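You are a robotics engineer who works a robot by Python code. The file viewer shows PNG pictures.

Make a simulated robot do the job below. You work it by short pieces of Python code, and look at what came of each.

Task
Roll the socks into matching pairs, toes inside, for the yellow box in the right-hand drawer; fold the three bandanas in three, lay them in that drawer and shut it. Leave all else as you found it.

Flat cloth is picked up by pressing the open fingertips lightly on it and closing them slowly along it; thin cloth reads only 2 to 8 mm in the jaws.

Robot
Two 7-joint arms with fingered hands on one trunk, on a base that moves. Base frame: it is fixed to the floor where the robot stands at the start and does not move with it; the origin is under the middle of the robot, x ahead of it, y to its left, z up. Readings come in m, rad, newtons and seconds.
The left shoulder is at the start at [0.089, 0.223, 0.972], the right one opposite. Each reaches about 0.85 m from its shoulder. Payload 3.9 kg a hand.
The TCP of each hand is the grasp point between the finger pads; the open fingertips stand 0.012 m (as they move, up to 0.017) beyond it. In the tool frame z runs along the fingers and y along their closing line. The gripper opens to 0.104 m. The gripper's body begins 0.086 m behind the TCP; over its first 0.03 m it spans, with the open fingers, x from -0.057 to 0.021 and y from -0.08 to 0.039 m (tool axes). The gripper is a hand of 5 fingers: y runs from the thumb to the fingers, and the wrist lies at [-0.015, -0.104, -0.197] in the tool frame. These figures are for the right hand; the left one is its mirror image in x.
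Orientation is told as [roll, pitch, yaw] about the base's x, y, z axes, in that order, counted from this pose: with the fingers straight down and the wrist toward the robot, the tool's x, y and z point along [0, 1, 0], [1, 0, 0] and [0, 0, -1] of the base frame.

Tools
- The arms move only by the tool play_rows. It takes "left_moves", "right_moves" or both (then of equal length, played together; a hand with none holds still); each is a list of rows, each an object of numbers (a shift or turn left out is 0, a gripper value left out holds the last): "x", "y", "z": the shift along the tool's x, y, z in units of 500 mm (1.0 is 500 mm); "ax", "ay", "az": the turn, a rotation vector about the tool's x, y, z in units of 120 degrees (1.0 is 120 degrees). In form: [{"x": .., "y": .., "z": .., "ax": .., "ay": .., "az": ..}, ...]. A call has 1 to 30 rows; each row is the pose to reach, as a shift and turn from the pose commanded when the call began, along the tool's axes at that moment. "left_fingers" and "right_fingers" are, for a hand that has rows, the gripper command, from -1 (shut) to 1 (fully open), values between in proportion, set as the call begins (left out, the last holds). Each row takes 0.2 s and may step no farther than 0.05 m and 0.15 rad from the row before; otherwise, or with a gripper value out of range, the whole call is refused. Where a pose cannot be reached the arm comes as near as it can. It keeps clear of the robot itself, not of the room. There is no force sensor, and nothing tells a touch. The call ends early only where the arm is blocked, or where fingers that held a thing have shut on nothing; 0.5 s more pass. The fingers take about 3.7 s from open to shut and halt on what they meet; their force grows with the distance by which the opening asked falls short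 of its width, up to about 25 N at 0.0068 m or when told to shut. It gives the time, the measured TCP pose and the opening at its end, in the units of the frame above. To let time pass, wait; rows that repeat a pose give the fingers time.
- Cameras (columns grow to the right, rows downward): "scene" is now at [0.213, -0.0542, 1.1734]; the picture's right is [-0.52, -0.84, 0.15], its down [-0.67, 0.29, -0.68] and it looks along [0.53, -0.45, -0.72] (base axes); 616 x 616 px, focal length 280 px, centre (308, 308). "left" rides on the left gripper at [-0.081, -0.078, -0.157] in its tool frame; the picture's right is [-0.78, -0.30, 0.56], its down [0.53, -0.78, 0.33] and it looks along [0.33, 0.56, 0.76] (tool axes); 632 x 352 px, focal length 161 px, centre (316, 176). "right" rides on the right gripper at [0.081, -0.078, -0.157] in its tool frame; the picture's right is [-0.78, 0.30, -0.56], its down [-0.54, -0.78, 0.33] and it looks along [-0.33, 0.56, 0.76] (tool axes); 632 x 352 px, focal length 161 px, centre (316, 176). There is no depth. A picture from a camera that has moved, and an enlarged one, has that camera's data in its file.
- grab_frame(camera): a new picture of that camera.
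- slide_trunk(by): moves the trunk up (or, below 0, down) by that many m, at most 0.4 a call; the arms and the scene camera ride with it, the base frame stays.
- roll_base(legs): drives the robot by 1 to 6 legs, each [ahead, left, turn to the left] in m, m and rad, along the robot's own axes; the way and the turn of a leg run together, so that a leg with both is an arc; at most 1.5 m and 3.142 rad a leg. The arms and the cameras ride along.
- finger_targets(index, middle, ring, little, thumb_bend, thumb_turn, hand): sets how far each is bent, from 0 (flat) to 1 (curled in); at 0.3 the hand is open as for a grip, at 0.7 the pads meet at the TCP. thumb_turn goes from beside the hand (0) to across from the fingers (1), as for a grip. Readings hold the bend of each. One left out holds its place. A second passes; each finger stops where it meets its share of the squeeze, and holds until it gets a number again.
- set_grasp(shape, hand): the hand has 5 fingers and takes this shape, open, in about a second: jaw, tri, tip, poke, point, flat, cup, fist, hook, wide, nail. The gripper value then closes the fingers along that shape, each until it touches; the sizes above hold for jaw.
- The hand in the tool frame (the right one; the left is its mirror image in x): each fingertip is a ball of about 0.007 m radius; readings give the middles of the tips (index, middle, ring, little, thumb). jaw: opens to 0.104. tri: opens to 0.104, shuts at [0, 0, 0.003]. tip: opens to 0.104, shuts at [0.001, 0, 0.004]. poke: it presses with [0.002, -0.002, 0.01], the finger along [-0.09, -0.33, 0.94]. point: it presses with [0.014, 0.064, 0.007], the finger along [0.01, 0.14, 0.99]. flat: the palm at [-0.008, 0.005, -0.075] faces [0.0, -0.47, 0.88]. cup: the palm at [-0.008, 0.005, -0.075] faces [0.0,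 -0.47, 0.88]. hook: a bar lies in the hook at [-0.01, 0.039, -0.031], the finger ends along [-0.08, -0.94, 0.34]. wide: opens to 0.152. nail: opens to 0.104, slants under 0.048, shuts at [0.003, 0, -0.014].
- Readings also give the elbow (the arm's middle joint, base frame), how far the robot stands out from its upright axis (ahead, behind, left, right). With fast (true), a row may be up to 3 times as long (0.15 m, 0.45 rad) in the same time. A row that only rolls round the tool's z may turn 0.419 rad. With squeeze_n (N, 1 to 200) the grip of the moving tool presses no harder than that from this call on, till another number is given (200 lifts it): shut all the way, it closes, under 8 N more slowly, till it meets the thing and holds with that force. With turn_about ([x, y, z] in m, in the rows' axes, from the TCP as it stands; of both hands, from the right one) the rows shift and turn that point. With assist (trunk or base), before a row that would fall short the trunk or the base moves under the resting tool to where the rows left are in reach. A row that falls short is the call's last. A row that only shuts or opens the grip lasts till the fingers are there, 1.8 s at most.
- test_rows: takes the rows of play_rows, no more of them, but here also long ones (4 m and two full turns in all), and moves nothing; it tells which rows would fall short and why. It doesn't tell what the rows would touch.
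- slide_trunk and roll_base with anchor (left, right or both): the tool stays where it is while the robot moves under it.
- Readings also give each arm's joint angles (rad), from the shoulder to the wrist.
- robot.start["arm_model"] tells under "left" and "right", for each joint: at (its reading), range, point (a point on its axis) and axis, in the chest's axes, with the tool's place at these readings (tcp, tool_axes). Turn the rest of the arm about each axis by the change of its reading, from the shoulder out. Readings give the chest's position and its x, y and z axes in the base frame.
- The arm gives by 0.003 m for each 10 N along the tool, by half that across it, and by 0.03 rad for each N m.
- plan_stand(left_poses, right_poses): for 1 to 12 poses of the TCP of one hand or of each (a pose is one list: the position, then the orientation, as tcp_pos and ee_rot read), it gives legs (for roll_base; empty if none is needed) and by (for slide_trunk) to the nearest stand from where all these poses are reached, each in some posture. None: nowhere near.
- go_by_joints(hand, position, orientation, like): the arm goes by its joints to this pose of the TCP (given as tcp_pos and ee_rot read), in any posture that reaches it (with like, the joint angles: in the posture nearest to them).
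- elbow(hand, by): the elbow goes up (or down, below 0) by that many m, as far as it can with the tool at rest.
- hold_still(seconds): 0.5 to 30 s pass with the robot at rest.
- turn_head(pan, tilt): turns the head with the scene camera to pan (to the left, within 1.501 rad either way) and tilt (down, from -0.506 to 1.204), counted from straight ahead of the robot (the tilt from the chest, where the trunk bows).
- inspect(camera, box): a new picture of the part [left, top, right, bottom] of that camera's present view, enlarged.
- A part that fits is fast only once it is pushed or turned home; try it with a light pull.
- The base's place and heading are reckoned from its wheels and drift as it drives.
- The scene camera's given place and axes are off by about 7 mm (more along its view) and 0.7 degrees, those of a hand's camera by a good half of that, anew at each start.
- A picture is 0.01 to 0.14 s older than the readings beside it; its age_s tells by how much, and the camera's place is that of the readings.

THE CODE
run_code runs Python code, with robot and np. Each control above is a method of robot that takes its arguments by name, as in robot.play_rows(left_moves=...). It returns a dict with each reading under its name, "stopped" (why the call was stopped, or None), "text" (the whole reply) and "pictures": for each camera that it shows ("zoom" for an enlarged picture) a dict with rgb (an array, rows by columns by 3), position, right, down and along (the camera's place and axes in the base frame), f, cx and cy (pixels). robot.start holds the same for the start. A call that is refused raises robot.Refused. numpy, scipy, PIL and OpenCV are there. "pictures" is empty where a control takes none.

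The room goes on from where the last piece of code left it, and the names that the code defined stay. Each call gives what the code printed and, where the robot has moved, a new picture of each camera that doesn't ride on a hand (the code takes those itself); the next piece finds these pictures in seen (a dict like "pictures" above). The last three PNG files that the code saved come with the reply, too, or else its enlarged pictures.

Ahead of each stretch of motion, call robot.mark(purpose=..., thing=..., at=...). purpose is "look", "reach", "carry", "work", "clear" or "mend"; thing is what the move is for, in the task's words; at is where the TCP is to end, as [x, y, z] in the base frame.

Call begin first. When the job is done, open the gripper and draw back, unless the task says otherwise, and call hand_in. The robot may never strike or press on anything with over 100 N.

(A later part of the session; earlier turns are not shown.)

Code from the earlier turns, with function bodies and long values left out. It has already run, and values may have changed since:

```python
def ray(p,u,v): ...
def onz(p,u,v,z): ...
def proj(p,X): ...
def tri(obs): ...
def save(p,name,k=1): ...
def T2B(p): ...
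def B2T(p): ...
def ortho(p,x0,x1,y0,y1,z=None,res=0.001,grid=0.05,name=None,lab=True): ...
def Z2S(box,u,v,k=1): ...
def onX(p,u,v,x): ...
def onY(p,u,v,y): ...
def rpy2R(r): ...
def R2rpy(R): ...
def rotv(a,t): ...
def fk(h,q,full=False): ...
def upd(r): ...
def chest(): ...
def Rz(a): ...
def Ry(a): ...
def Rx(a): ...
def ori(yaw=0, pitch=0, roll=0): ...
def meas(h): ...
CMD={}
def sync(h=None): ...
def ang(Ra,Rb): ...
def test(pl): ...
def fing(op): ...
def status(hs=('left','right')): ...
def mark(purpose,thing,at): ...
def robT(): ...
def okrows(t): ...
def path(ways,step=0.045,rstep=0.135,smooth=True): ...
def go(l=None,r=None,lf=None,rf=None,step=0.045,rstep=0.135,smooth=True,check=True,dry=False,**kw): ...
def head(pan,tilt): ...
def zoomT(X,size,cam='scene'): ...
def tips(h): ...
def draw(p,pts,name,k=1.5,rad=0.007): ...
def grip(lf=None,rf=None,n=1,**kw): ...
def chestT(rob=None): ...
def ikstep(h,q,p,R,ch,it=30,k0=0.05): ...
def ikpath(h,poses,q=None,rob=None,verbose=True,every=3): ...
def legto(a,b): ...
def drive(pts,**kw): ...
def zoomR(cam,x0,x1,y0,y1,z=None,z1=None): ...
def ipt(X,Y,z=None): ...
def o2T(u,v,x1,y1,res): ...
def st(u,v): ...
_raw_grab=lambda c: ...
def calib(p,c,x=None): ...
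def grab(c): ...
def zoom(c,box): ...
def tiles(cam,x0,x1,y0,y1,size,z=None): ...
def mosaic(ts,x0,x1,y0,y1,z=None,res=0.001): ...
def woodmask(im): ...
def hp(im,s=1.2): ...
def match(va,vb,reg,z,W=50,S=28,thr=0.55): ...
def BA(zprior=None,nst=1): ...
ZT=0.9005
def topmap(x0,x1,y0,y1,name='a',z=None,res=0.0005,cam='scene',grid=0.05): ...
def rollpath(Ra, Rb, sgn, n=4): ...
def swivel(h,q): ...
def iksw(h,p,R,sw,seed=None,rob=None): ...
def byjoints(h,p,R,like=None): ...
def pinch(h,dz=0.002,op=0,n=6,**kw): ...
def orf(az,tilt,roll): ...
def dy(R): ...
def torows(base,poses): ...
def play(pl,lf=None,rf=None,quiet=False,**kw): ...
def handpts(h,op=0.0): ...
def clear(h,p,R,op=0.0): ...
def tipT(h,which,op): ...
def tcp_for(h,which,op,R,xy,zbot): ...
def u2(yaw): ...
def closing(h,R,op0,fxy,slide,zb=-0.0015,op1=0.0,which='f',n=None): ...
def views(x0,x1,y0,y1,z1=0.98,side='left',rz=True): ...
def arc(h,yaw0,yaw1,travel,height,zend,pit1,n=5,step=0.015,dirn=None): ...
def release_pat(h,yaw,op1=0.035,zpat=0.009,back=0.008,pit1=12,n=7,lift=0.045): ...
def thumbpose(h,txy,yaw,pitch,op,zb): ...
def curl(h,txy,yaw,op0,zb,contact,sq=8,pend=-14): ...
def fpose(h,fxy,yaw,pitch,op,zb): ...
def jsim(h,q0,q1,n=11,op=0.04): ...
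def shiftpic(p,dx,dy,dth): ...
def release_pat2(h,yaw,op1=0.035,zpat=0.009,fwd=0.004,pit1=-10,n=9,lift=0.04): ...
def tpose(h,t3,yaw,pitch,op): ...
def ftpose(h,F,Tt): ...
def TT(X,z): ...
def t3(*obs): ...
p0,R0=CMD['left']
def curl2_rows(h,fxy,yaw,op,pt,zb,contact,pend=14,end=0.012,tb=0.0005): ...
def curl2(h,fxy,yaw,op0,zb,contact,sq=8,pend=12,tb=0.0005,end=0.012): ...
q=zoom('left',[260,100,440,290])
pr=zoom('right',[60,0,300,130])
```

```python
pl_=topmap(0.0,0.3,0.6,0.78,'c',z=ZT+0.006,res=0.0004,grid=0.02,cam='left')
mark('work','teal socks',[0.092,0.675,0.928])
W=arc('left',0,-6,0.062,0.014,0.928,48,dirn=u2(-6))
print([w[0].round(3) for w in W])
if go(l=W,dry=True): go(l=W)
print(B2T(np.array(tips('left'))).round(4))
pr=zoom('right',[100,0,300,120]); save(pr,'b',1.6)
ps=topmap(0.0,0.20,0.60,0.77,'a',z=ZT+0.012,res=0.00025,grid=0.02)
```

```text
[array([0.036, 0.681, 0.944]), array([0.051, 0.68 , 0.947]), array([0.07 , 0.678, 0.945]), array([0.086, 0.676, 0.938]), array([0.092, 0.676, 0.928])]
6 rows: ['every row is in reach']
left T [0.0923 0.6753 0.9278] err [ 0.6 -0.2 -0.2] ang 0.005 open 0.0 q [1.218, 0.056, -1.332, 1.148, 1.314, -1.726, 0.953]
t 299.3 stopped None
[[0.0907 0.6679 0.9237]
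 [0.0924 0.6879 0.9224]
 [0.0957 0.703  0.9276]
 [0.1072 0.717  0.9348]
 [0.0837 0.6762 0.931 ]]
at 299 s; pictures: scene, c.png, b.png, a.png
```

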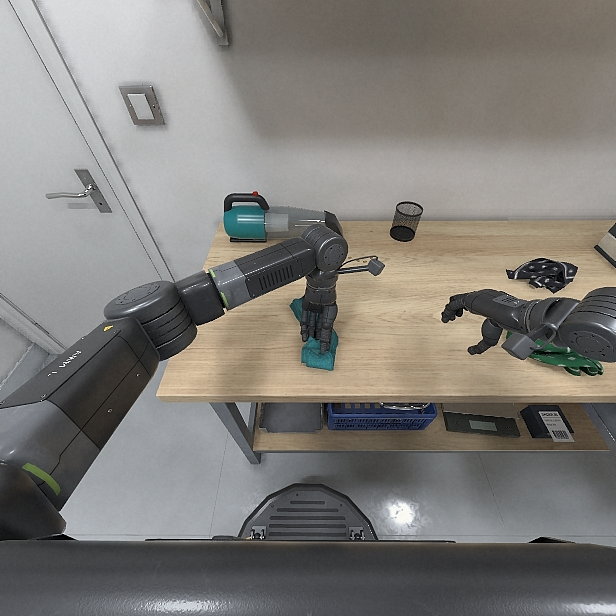

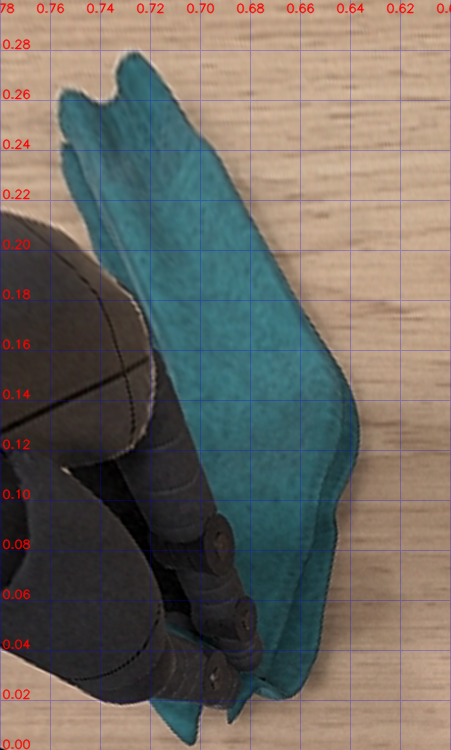

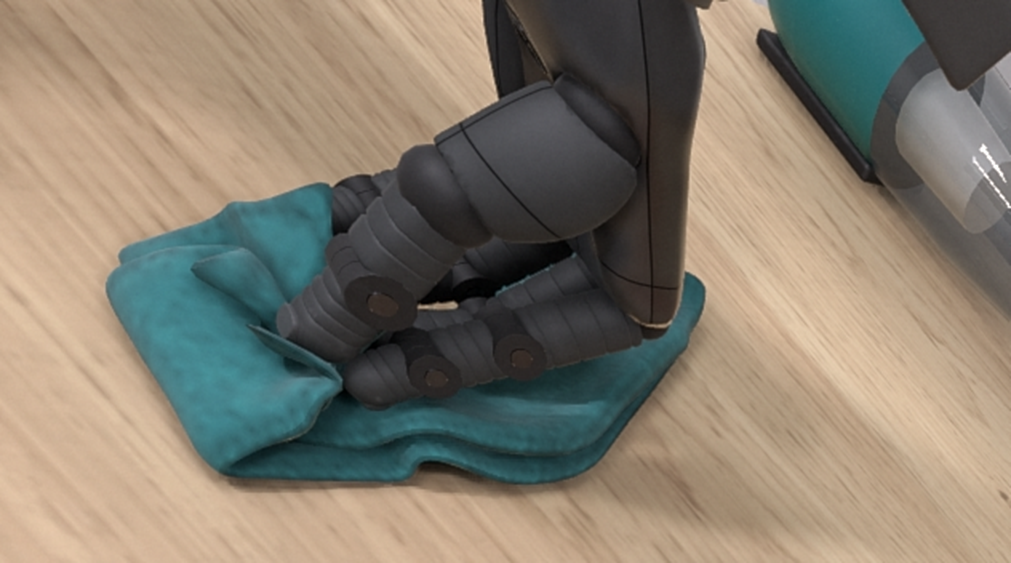

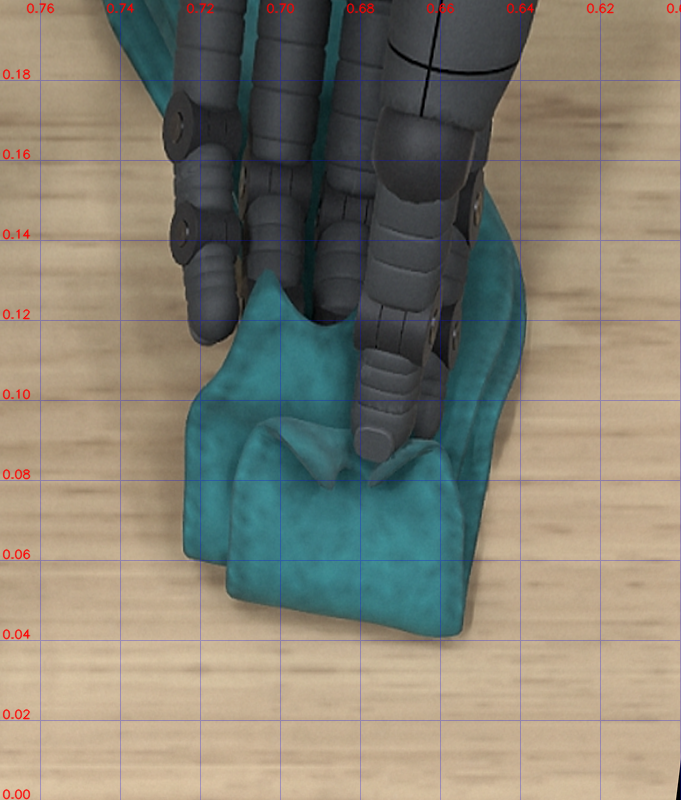

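```python
mark('work','teal socks',[0.09,0.675,0.955])
p0,R0=CMD['left']
go(l=[(p0+[-0.010,0.001,0.006],ori(-6,42),0.01),(p0+[-0.021,0.002,0.001],ori(-6,38),0.01)],quiet=True)
release_pat2('left',-6,op1=0.04,zpat=0.008,fwd=0.005,pit1=-8,n=7,lift=0.035)
pr=zoom('right',[100,0,300,120]); save(pr,'b',1.6)
pl_=topmap(0.0,0.2,0.6,0.77,'c',z=ZT+0.012,res=0.0003,grid=0.02,cam='left')
ps=topmap(0.0,0.20,0.60,0.77,'a',z=ZT+0.012,res=0.0003,grid=0.02)
```

```text
left T [0.0942 0.6749 0.9586] err [-0.4 -0.1 -0.2] ang 0.002 open 0.0392 q [1.232, 0.272, -1.59, 2.005, 0.436, -1.639, 1.583]
t 303.4 stopped None
at 303 s; pictures: scene, b.png, c.png, a.png
```

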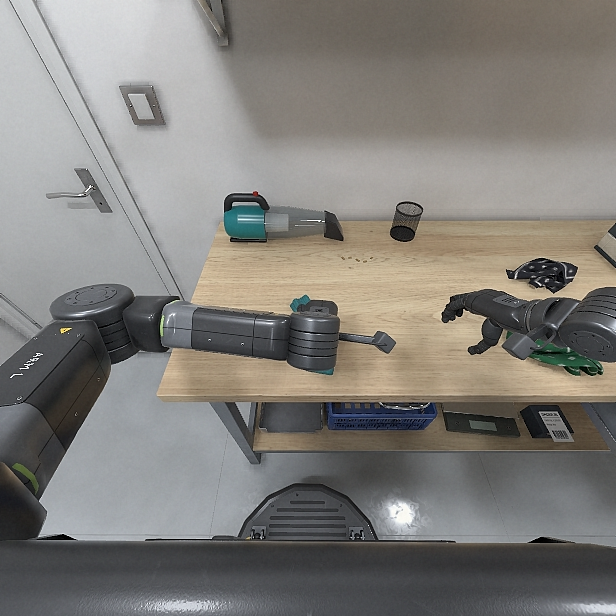

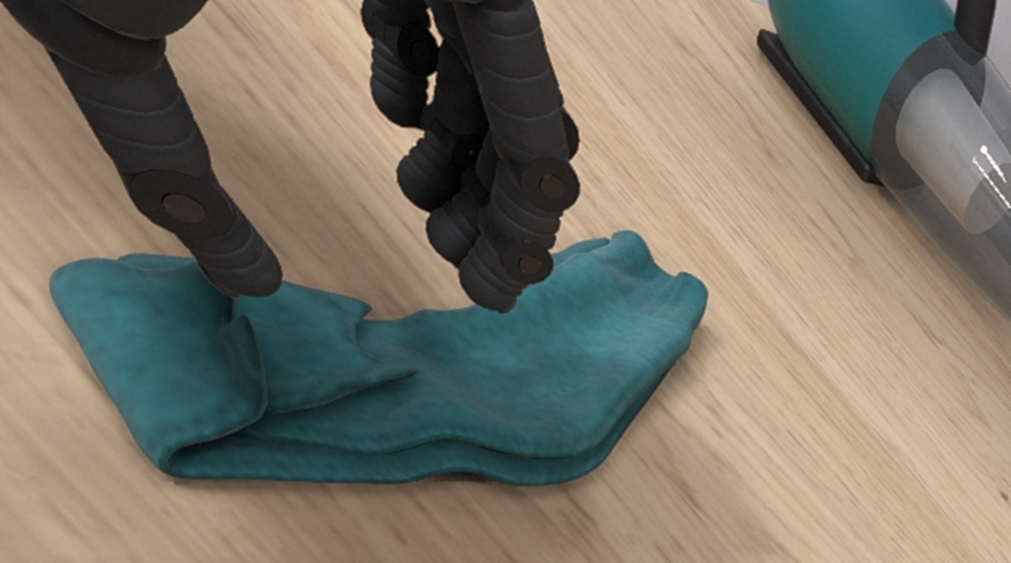

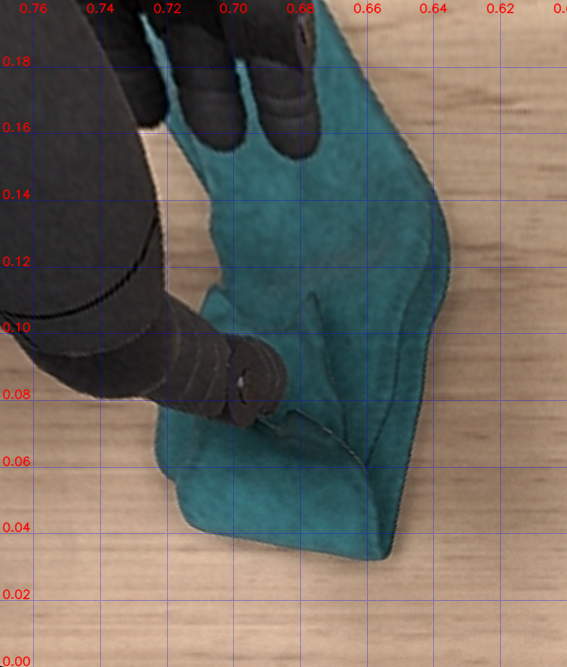

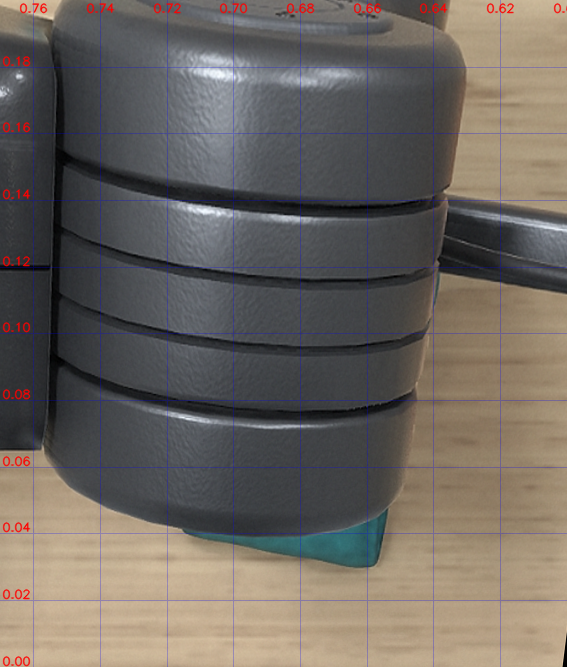

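```python
mark('work','teal socks',[0.155,0.685,0.933])
curl2('left',[0.080,0.677],-6,0.048,0.0065,0.03,sq=8,pend=12,tb=0.0)
q=zoom('right',[90,0,290,120]); save(q,'c',1.6)
W=arc('left',-6,8,0.092,0.028,0.934,45,dirn=u2(4),n=6,step=0.018)
print([w[0].round(3) for w in W])
if go(l=W,dry=True): go(l=W)
print(B2T(np.array(tips('left'))).round(4))
pr=zoom('right',[130,0,330,120]); save(pr,'b',1.6)
ps=topmap(0.04,0.26,0.60,0.78,'a',z=ZT+0.015,res=0.0003,grid=0.02)
```

```text
[[0.0778 0.6692 0.9167]
 [0.0799 0.6862 0.9171]
 [0.0172 0.6815 0.9097]]
left T [0.0671 0.6758 0.9239] err [-0.2 -0.5 -0.6] ang 0.003 open 0.0 q [1.19, 0.257, -1.506, 1.861, 0.766, -1.593, 1.461]
t 307.1 stopped None
[[0.0731 0.6678 0.9161]
 [0.0718 0.6871 0.9172]
 [0.057  0.6772 0.9206]]
[array([0.073, 0.677, 0.94 ]), array([0.09 , 0.678, 0.952]), array([0.113, 0.68 , 0.957]), array([0.136, 0.681, 0.955]), array([0.153, 0.682, 0.946]), array([0.159, 0.683, 0.934])]
7 rows: ['every row is in reach']
left T [0.1593 0.682  0.9341] err [ 0.2 -0.7  0.1] ang 0.007 open 0.0 q [1.26, 0.005, -1.271, 0.894, 1.258, -1.677, 0.986]
t 309.2 stopped None
[[0.1608 0.6757 0.9266]
 [0.1585 0.6935 0.9264]
 [0.1555 0.7087 0.9344]
 [0.1636 0.7254 0.9416]
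 [0.1488 0.6823 0.9366]]
at 309 s; pictures: scene, c.png, b.png, a.png
```

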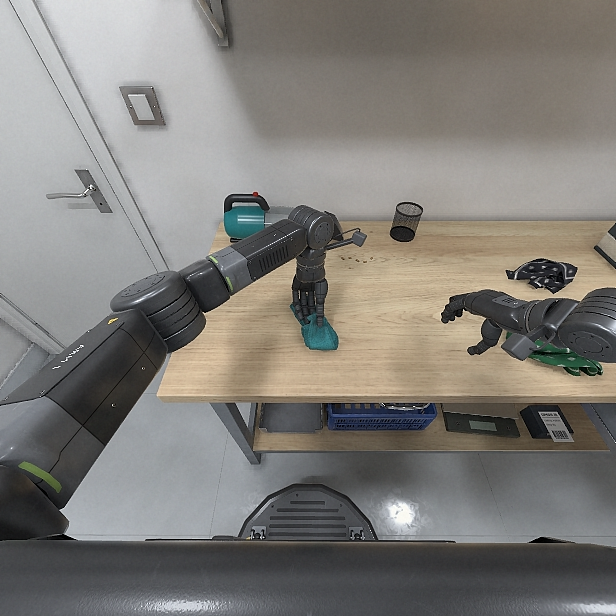

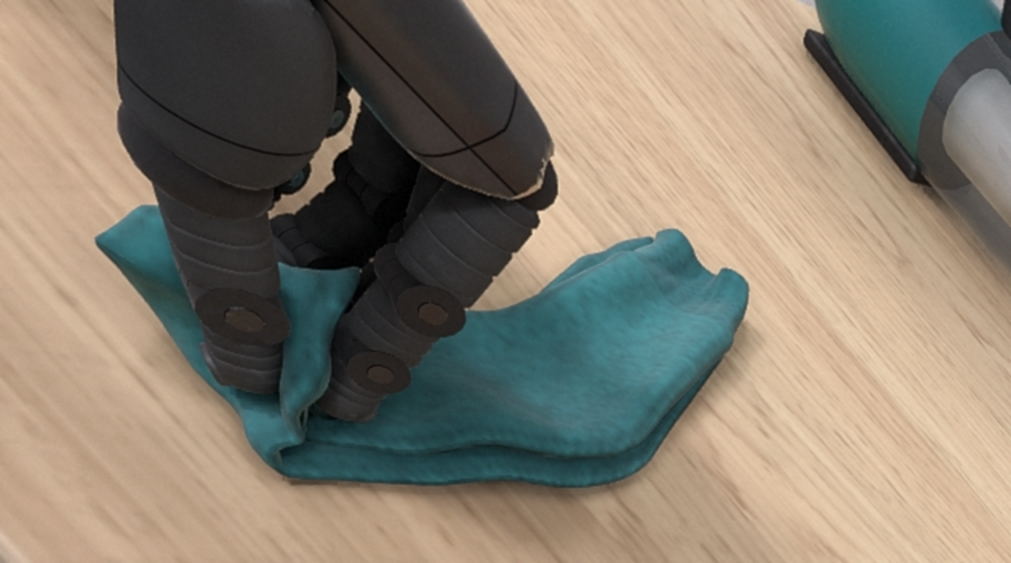

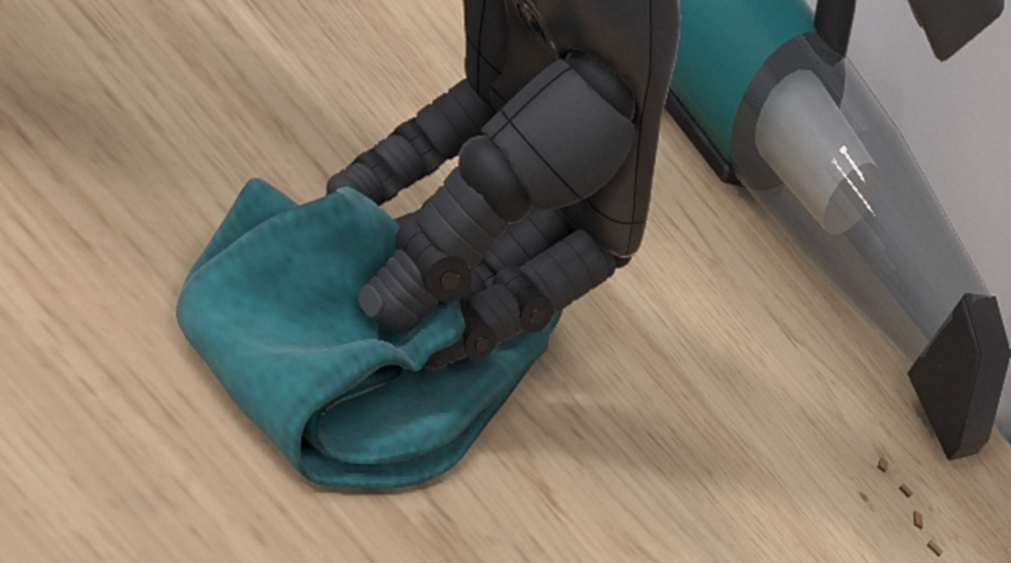

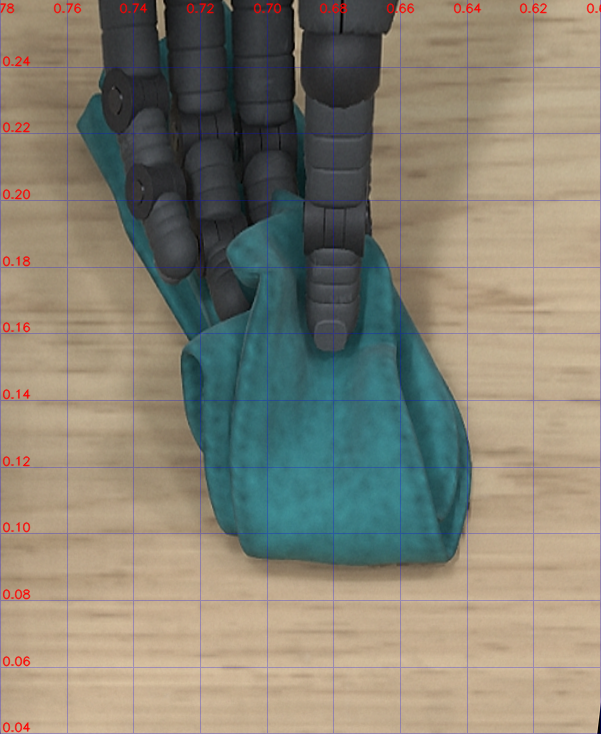

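```python
mark('work','teal socks',[0.17,0.69,0.96])
release_pat2('left',8,op1=0.045,zpat=0.011,fwd=0.0,pit1=-10,n=8,lift=0.035)
pr=zoom('right',[130,0,330,120]); save(pr,'b',1.6)
pl_=topmap(0.06,0.29,0.61,0.78,'c',z=ZT+0.012,res=0.0003,grid=0.02,cam='left')
ps=topmap(0.06,0.29,0.61,0.78,'a',z=ZT+0.012,res=0.0003,grid=0.02)
```

```text
left T [0.1806 0.6855 0.9628] err [ 0.  -0.3 -0.4] ang 0.005 open 0.045 q [1.302, 0.199, -1.59, 1.702, 0.48, -1.609, 1.653]
t 312.7 stopped None
at 313 s; pictures: scene, b.png, c.png, a.png
```

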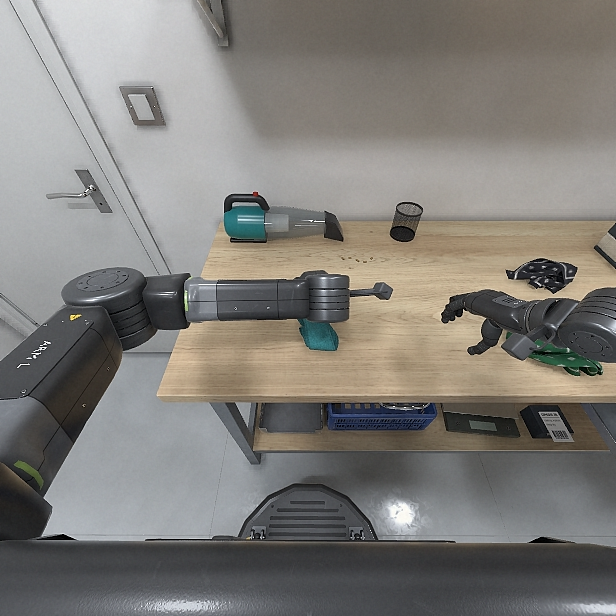

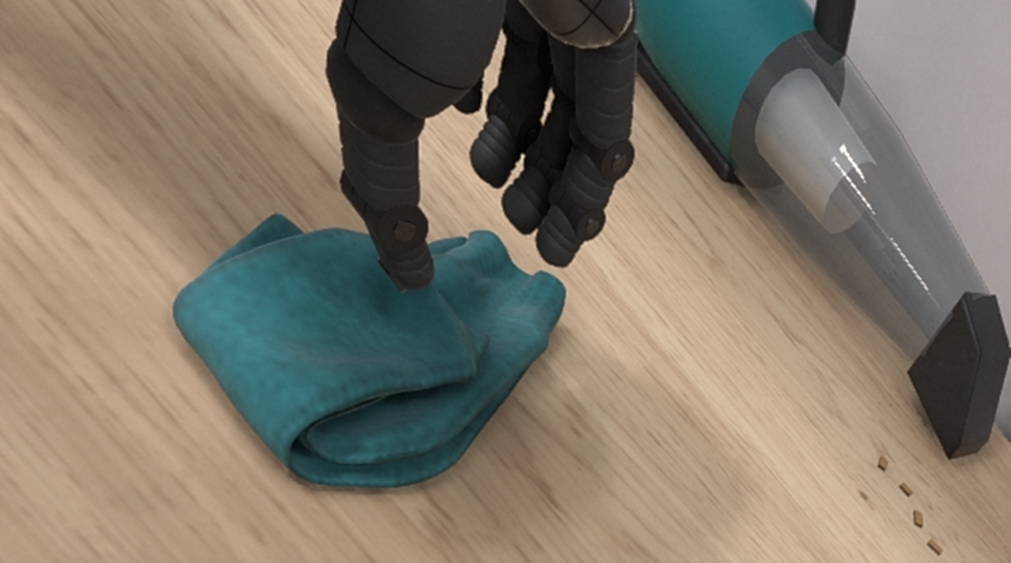

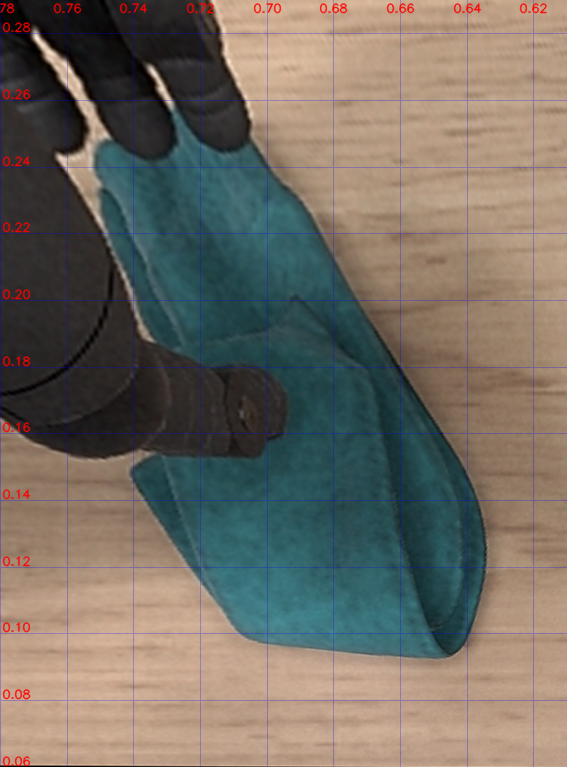

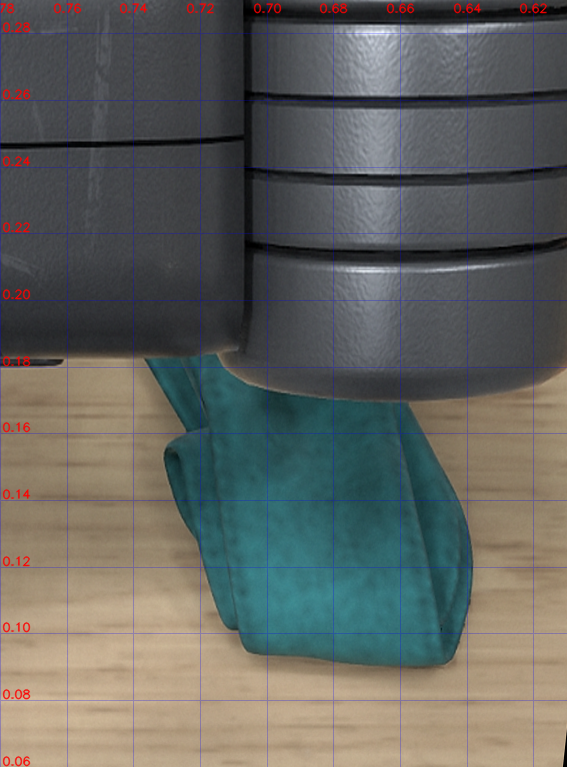

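```python
ql=zoom('left',[310,185,385,250]); save(ql,'a',2)
qr=zoom('right',[190,35,255,95]); save(qr,'b',2)
print(ql['rgb'].shape,qr['rgb'].shape)
```

```text
(352, 632, 3) (352, 632, 3)
at 313 s; pictures: a.png, b.png
```

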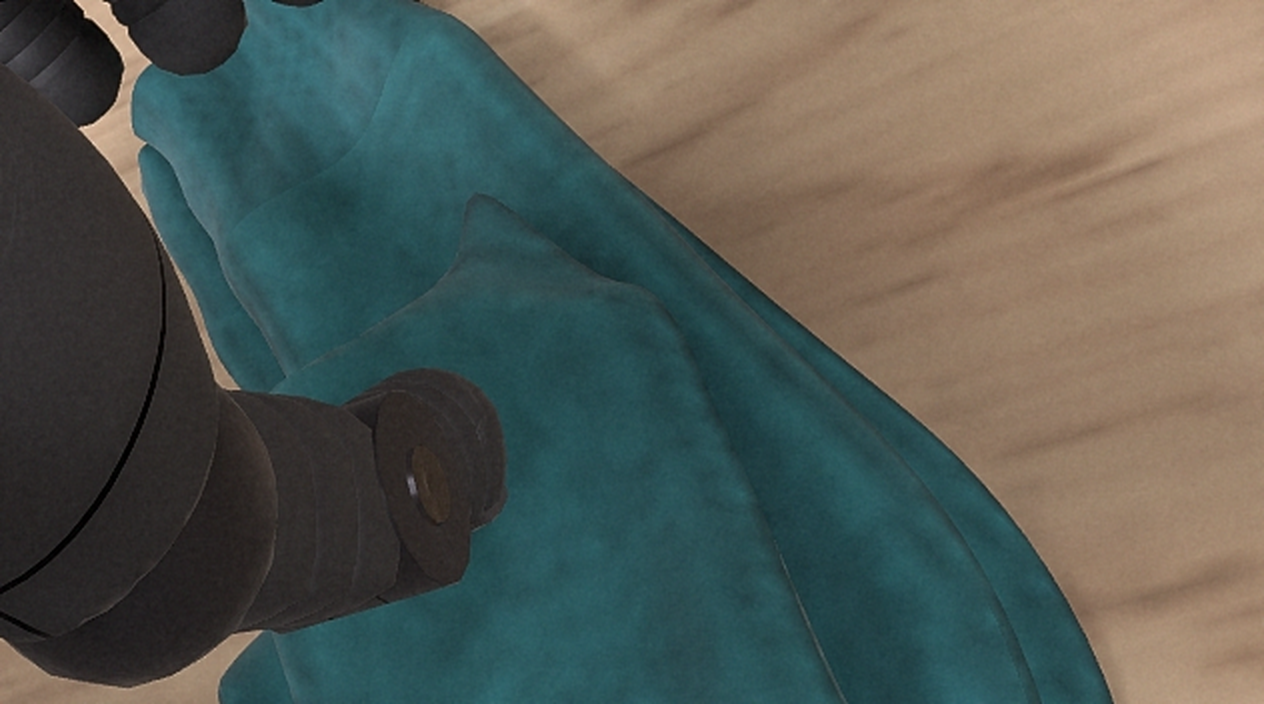

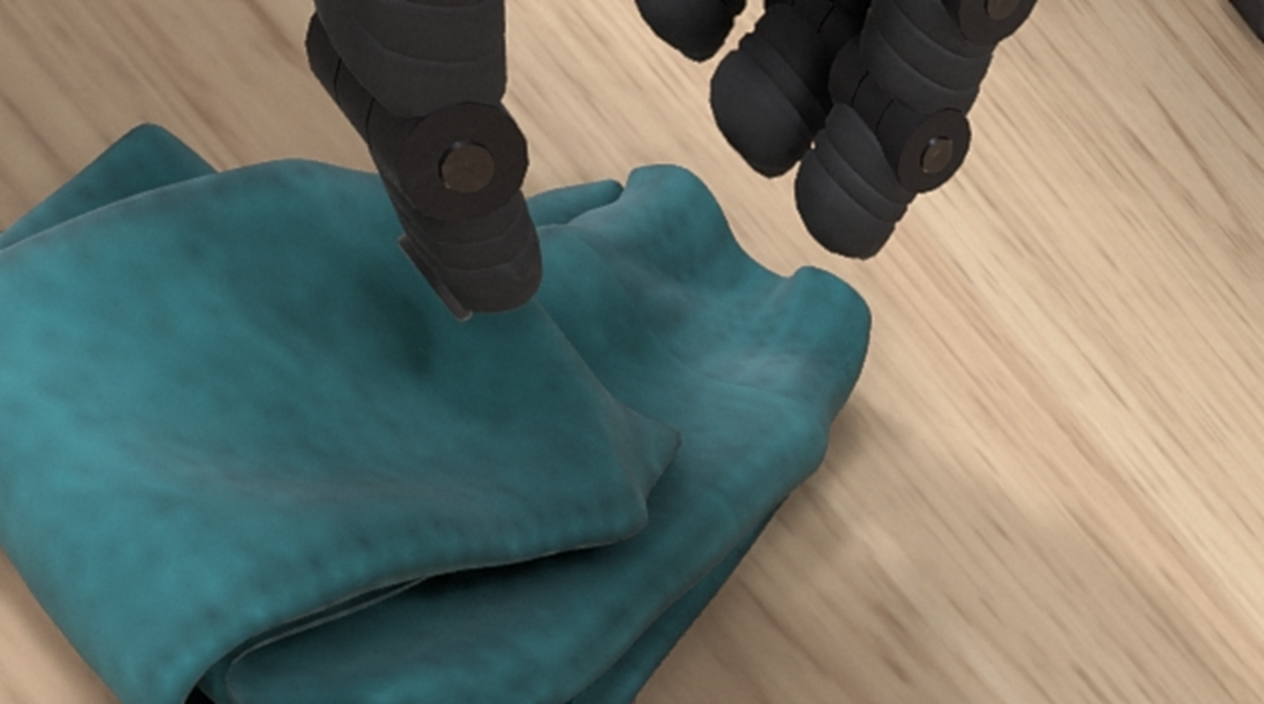

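```python
print('tip',t3((ql,478,196,2),(qr,680,436,2)))
print('corner',t3((ql,650,292,2),(qr,645,525,2)))
print('top R0 left corner',t3((ql,222,685,2),(qr,150,125,2)))
print('cuff seam right',t3((ql,440,15,2),(qr,826,445,2)))
print('cuff seam left',t3((ql,222,235,2),(qr,570,228,2)))
```

```text
tip (array([0.1984, 0.6886, 0.9172]), array([0.0001, 0.0001]))
corner (array([0.1745, 0.6664, 0.9216]), array([0.0001, 0.0001]))
top R0 left corner (array([0.1431, 0.7274, 0.9301]), array([0.0009, 0.0009]))
cuff seam right (array([0.2323, 0.6924, 0.9118]), array([0.0001, 0.0001]))
cuff seam left (array([0.2079, 0.7294, 0.9197]), array([0.0003, 0.0003]))
at 313 s; pictures: none, as the robot has not moved
```

```python
def curl3(h,txy,yaw,op0,zb,fb,contact,sq=8,pend=-14,end=0.008,above=0.02):
    def pit(op,dh): return float(np.degrees(np.arcsin(np.clip(dh/(op+0.0154),-0.9,0.9))))
    pt=pit(op0,zb-fb-0.0012); p0,R0g=thumbpose(h,txy,yaw,pt,op0,zb)
    key='lf' if h=='left' else 'rf'; hk='l' if h=='left' else 'r'
    go(**{hk:[(p0+[0,0,above],R0g,0.02),(p0+[0,0,0.008],R0g,0.012),(p0,R0g,0.008)],key:op0},quiet=True)
    rows=[]; op=op0
    while True:
        op=max(end,op-0.0056)
        tgt=pit(op,zb-fb-0.0012) if op>=contact-0.003 else pend
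        pt=float(np.clip(tgt,pt-7.5,pt+7.5)); rows.append(thumbpose(h,txy,yaw,pt,op,zb))
        if op<=end and abs(pt-pend)<1: break
    rows.append((rows[-1][0]+[0,0,0.002],rows[-1][1]))
    play({h:rows},**{key:0},squeeze_n=sq)
mark('mend','teal socks',[0.17,0.69,0.925])
curl3('left',[0.162,0.688],5,0.04,0.0125,0.0085,0.024,sq=9,pend=-12)
p0,R0=CMD['left']
go(l=[(p0+[-0.004,0,0.012],ori(5,-10),0.01),(p0+[-0.015,-0.001,0.03],ori(4,-6),0.015)])
pr=zoom('right',[130,0,330,120]); save(pr,'b',1.6)
q=zoom('left',[260,130,420,290]); save(q,'a',1.4)
```

```text
left T [0.1731 0.6889 0.9285] err [ 0.3 -0.  -0.4] ang 0.005 open 0.0 q [1.236, 0.229, -1.646, 1.728, 0.36, -1.548, 1.677]
t 315.9 stopped None
left T [0.1577 0.6878 0.9591] err [-0.1 -0.1  0.2] ang 0.003 open 0.0 q [1.292, 0.244, -1.573, 1.777, 0.538, -1.585, 1.609]
t 317.2 stopped None
at 317 s; pictures: scene, b.png, a.png
```

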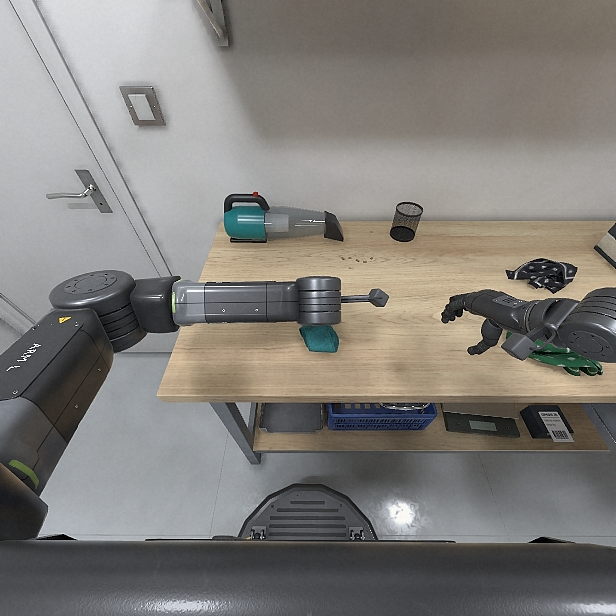

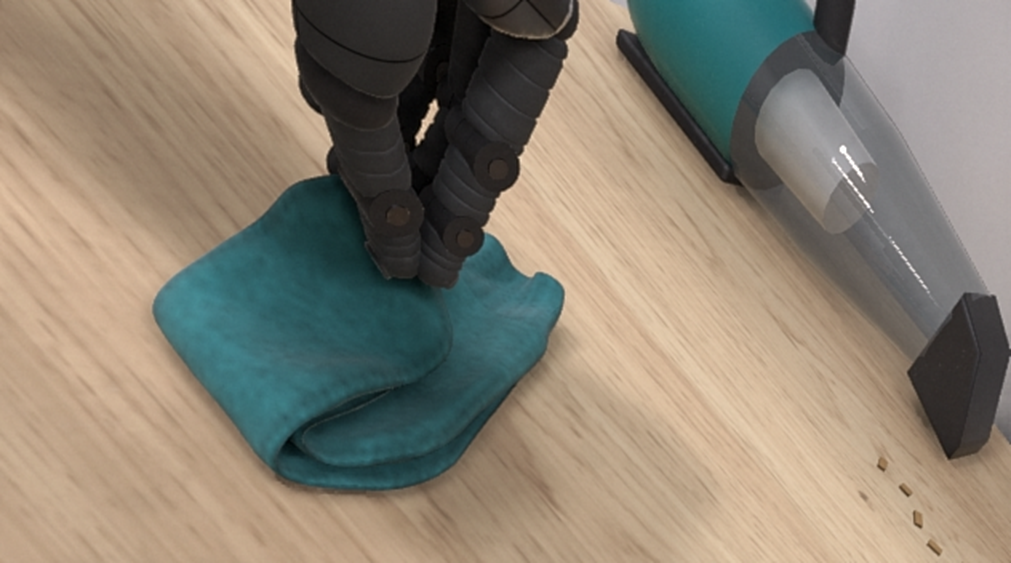

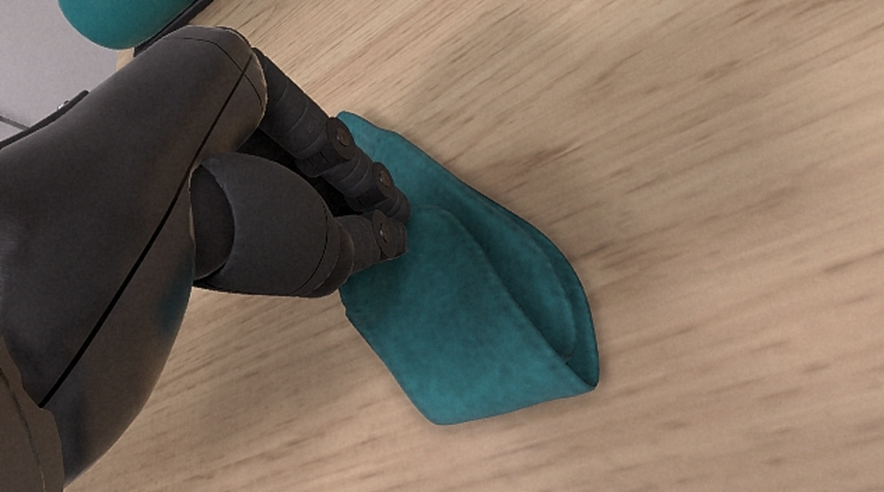

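```python
ql=zoom('left',[315,180,395,275]); save(ql,'a',2)
qr=zoom('right',[175,30,245,105]); save(qr,'b',2)
pl_=topmap(0.05,0.28,0.61,0.78,'c',z=ZT+0.018,res=0.0003,grid=0.02,cam='left')
```

```text
at 317 s; pictures: a.png, b.png, c.png
```

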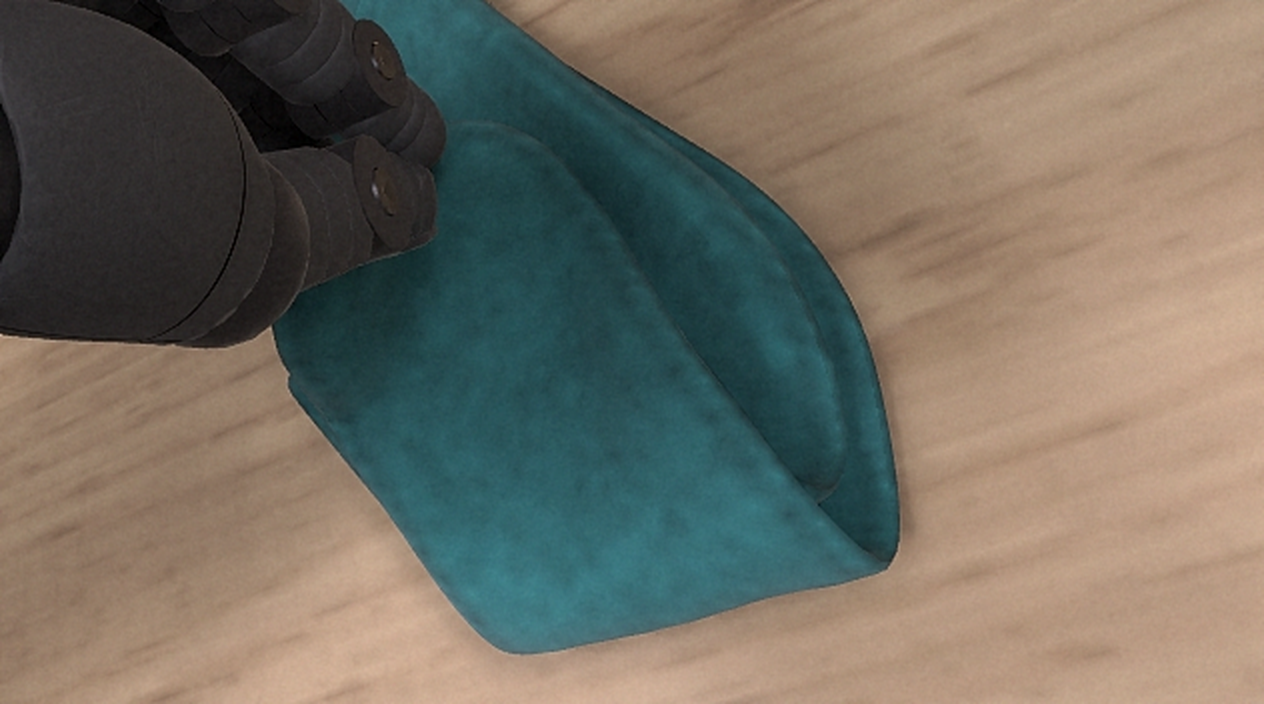

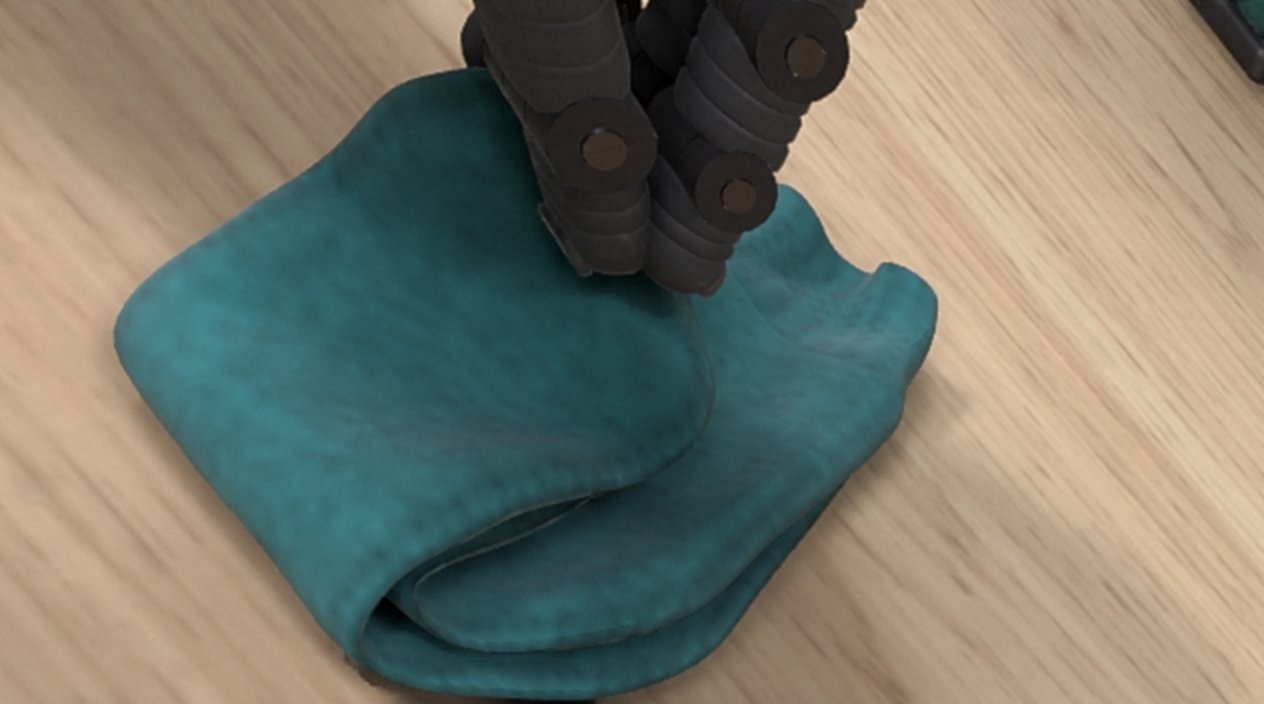

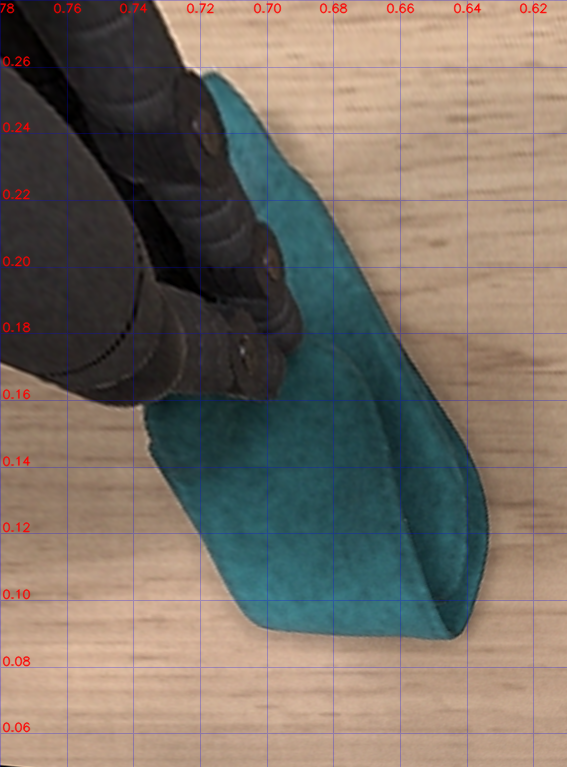

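```python
mark('mend','teal socks',[0.145,0.69,0.925])
curl3('left',[0.134,0.688],3,0.044,0.008,0.0065,0.016,sq=9,pend=-10,above=0.032)
print(B2T(np.array(tips('left'))).round(4)[[0,1,4]])
p0,R0=CMD['left']
go(l=[(p0+[-0.004,0,0.010],ori(3,-6),0.01),(p0+[-0.016,-0.001,0.022],ori(2,4),0.012)])
pr=zoom('right',[130,0,300,120]); save(pr,'b',1.6)
q=zoom('left',[260,130,420,290]); save(q,'a',1.4)
```

```text
left T [0.145  0.6877 0.9248] err [ 0.  -0.8  0.8] ang 0.005 open 0.0 q [1.225, 0.248, -1.651, 1.81, 0.386, -1.574, 1.682]
t 320.6 stopped None
[[0.1512 0.6812 0.9207]
 [0.1494 0.6985 0.9196]
 [0.1348 0.6873 0.9179]]
left T [0.1293 0.6878 0.9455] err [ 0.3  0.2 -0.5] ang 0.006 open 0.0 q [1.271, 0.255, -1.529, 1.772, 0.7, -1.58, 1.536]
t 322.0 stopped None
at 322 s; pictures: scene, b.png, a.png
```

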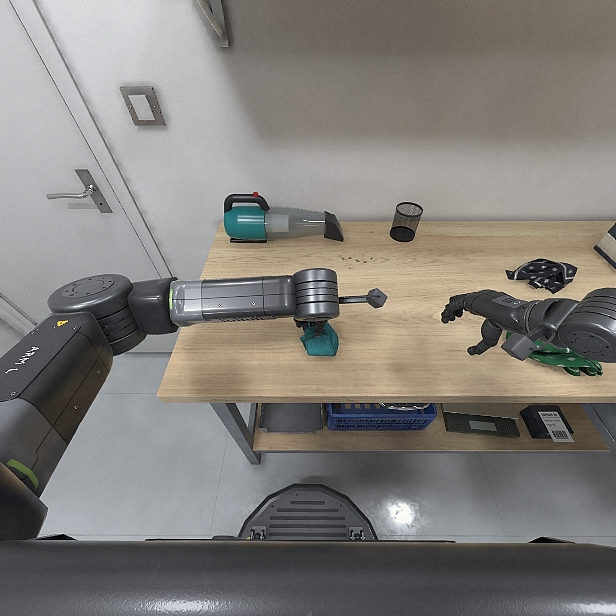

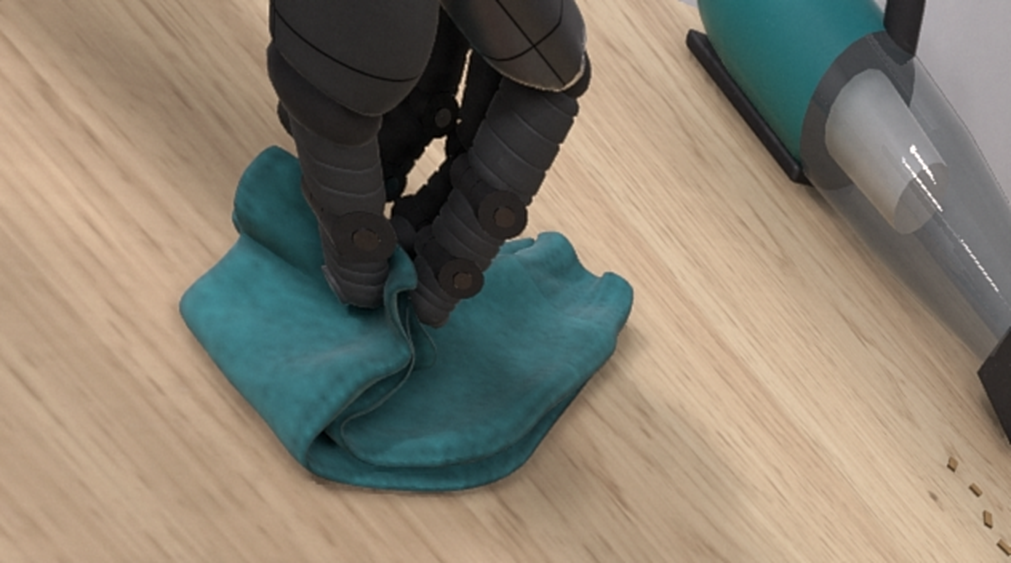

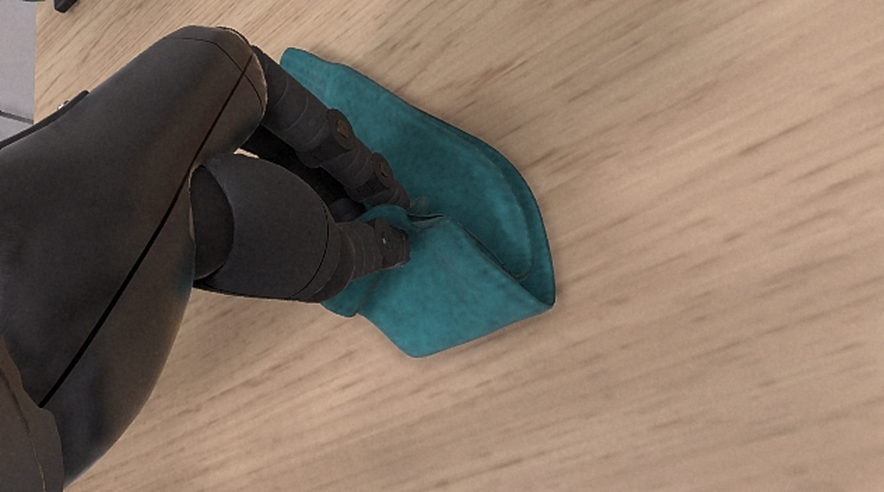

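```python
mark('work','teal socks',[0.105,0.68,0.932])
W=[([0.108,0.683,0.947],ori(0,16),0.012),([0.096,0.680,0.941],ori(-1,30),0.012),([0.103,0.679,0.932],ori(0,42),0.01)]
if go(l=W,dry=True): go(l=W)
pr=zoom('right',[110,0,290,120]); save(pr,'b',1.6)
ps=topmap(0.03,0.26,0.61,0.78,'a',z=ZT+0.015,res=0.0003,grid=0.02)
```

```text
6 rows: ['every row is in reach']
left T [0.1035 0.6785 0.9315] err [ 0.5 -0.5 -0.5] ang 0.006 open 0.0 q [1.23, 0.113, -1.347, 1.255, 1.271, -1.67, 1.103]
t 323.8 stopped None
at 324 s; pictures: scene, b.png, a.png
```

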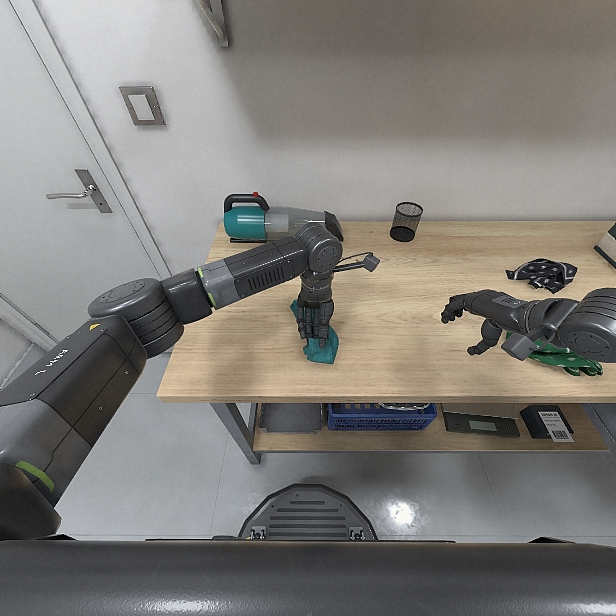

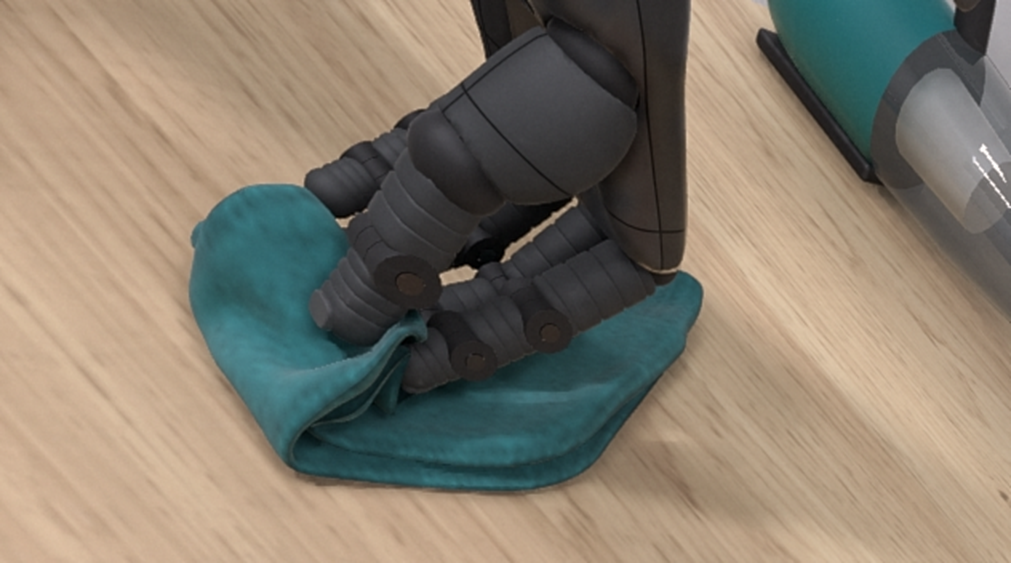

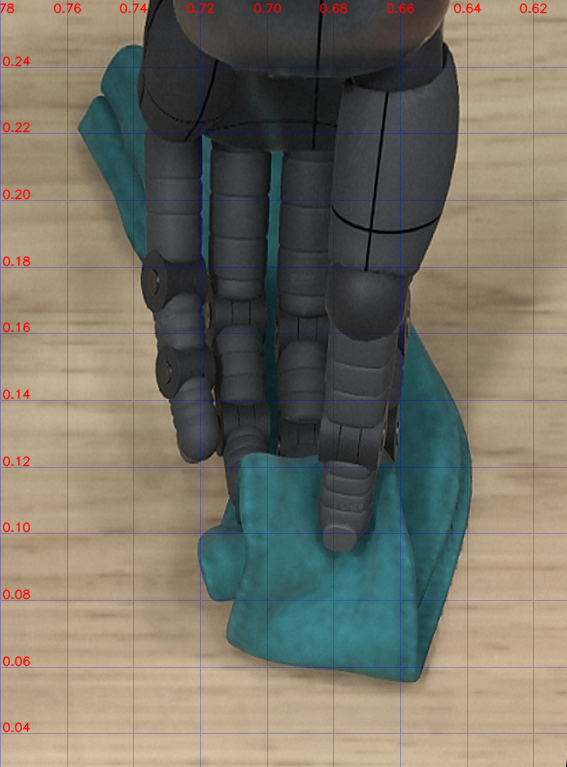

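```python
mark('work','teal socks',[0.125,0.68,0.96])
release_pat2('left',0,op1=0.042,zpat=0.011,fwd=0.006,pit1=-10,n=8,lift=0.03)
pr=zoom('right',[120,10,290,120]); save(pr,'b',1.6)
pl_=topmap(0.03,0.27,0.61,0.78,'c',z=ZT+0.015,res=0.0003,grid=0.02,cam='left')
```

```text
left T [0.1288 0.6786 0.9575] err [-0.3 -0.4 -0.4] ang 0.003 open 0.043 q [1.274, 0.246, -1.625, 1.895, 0.436, -1.62, 1.658]
t 326.9 stopped None
at 327 s; pictures: scene, b.png, c.png
```

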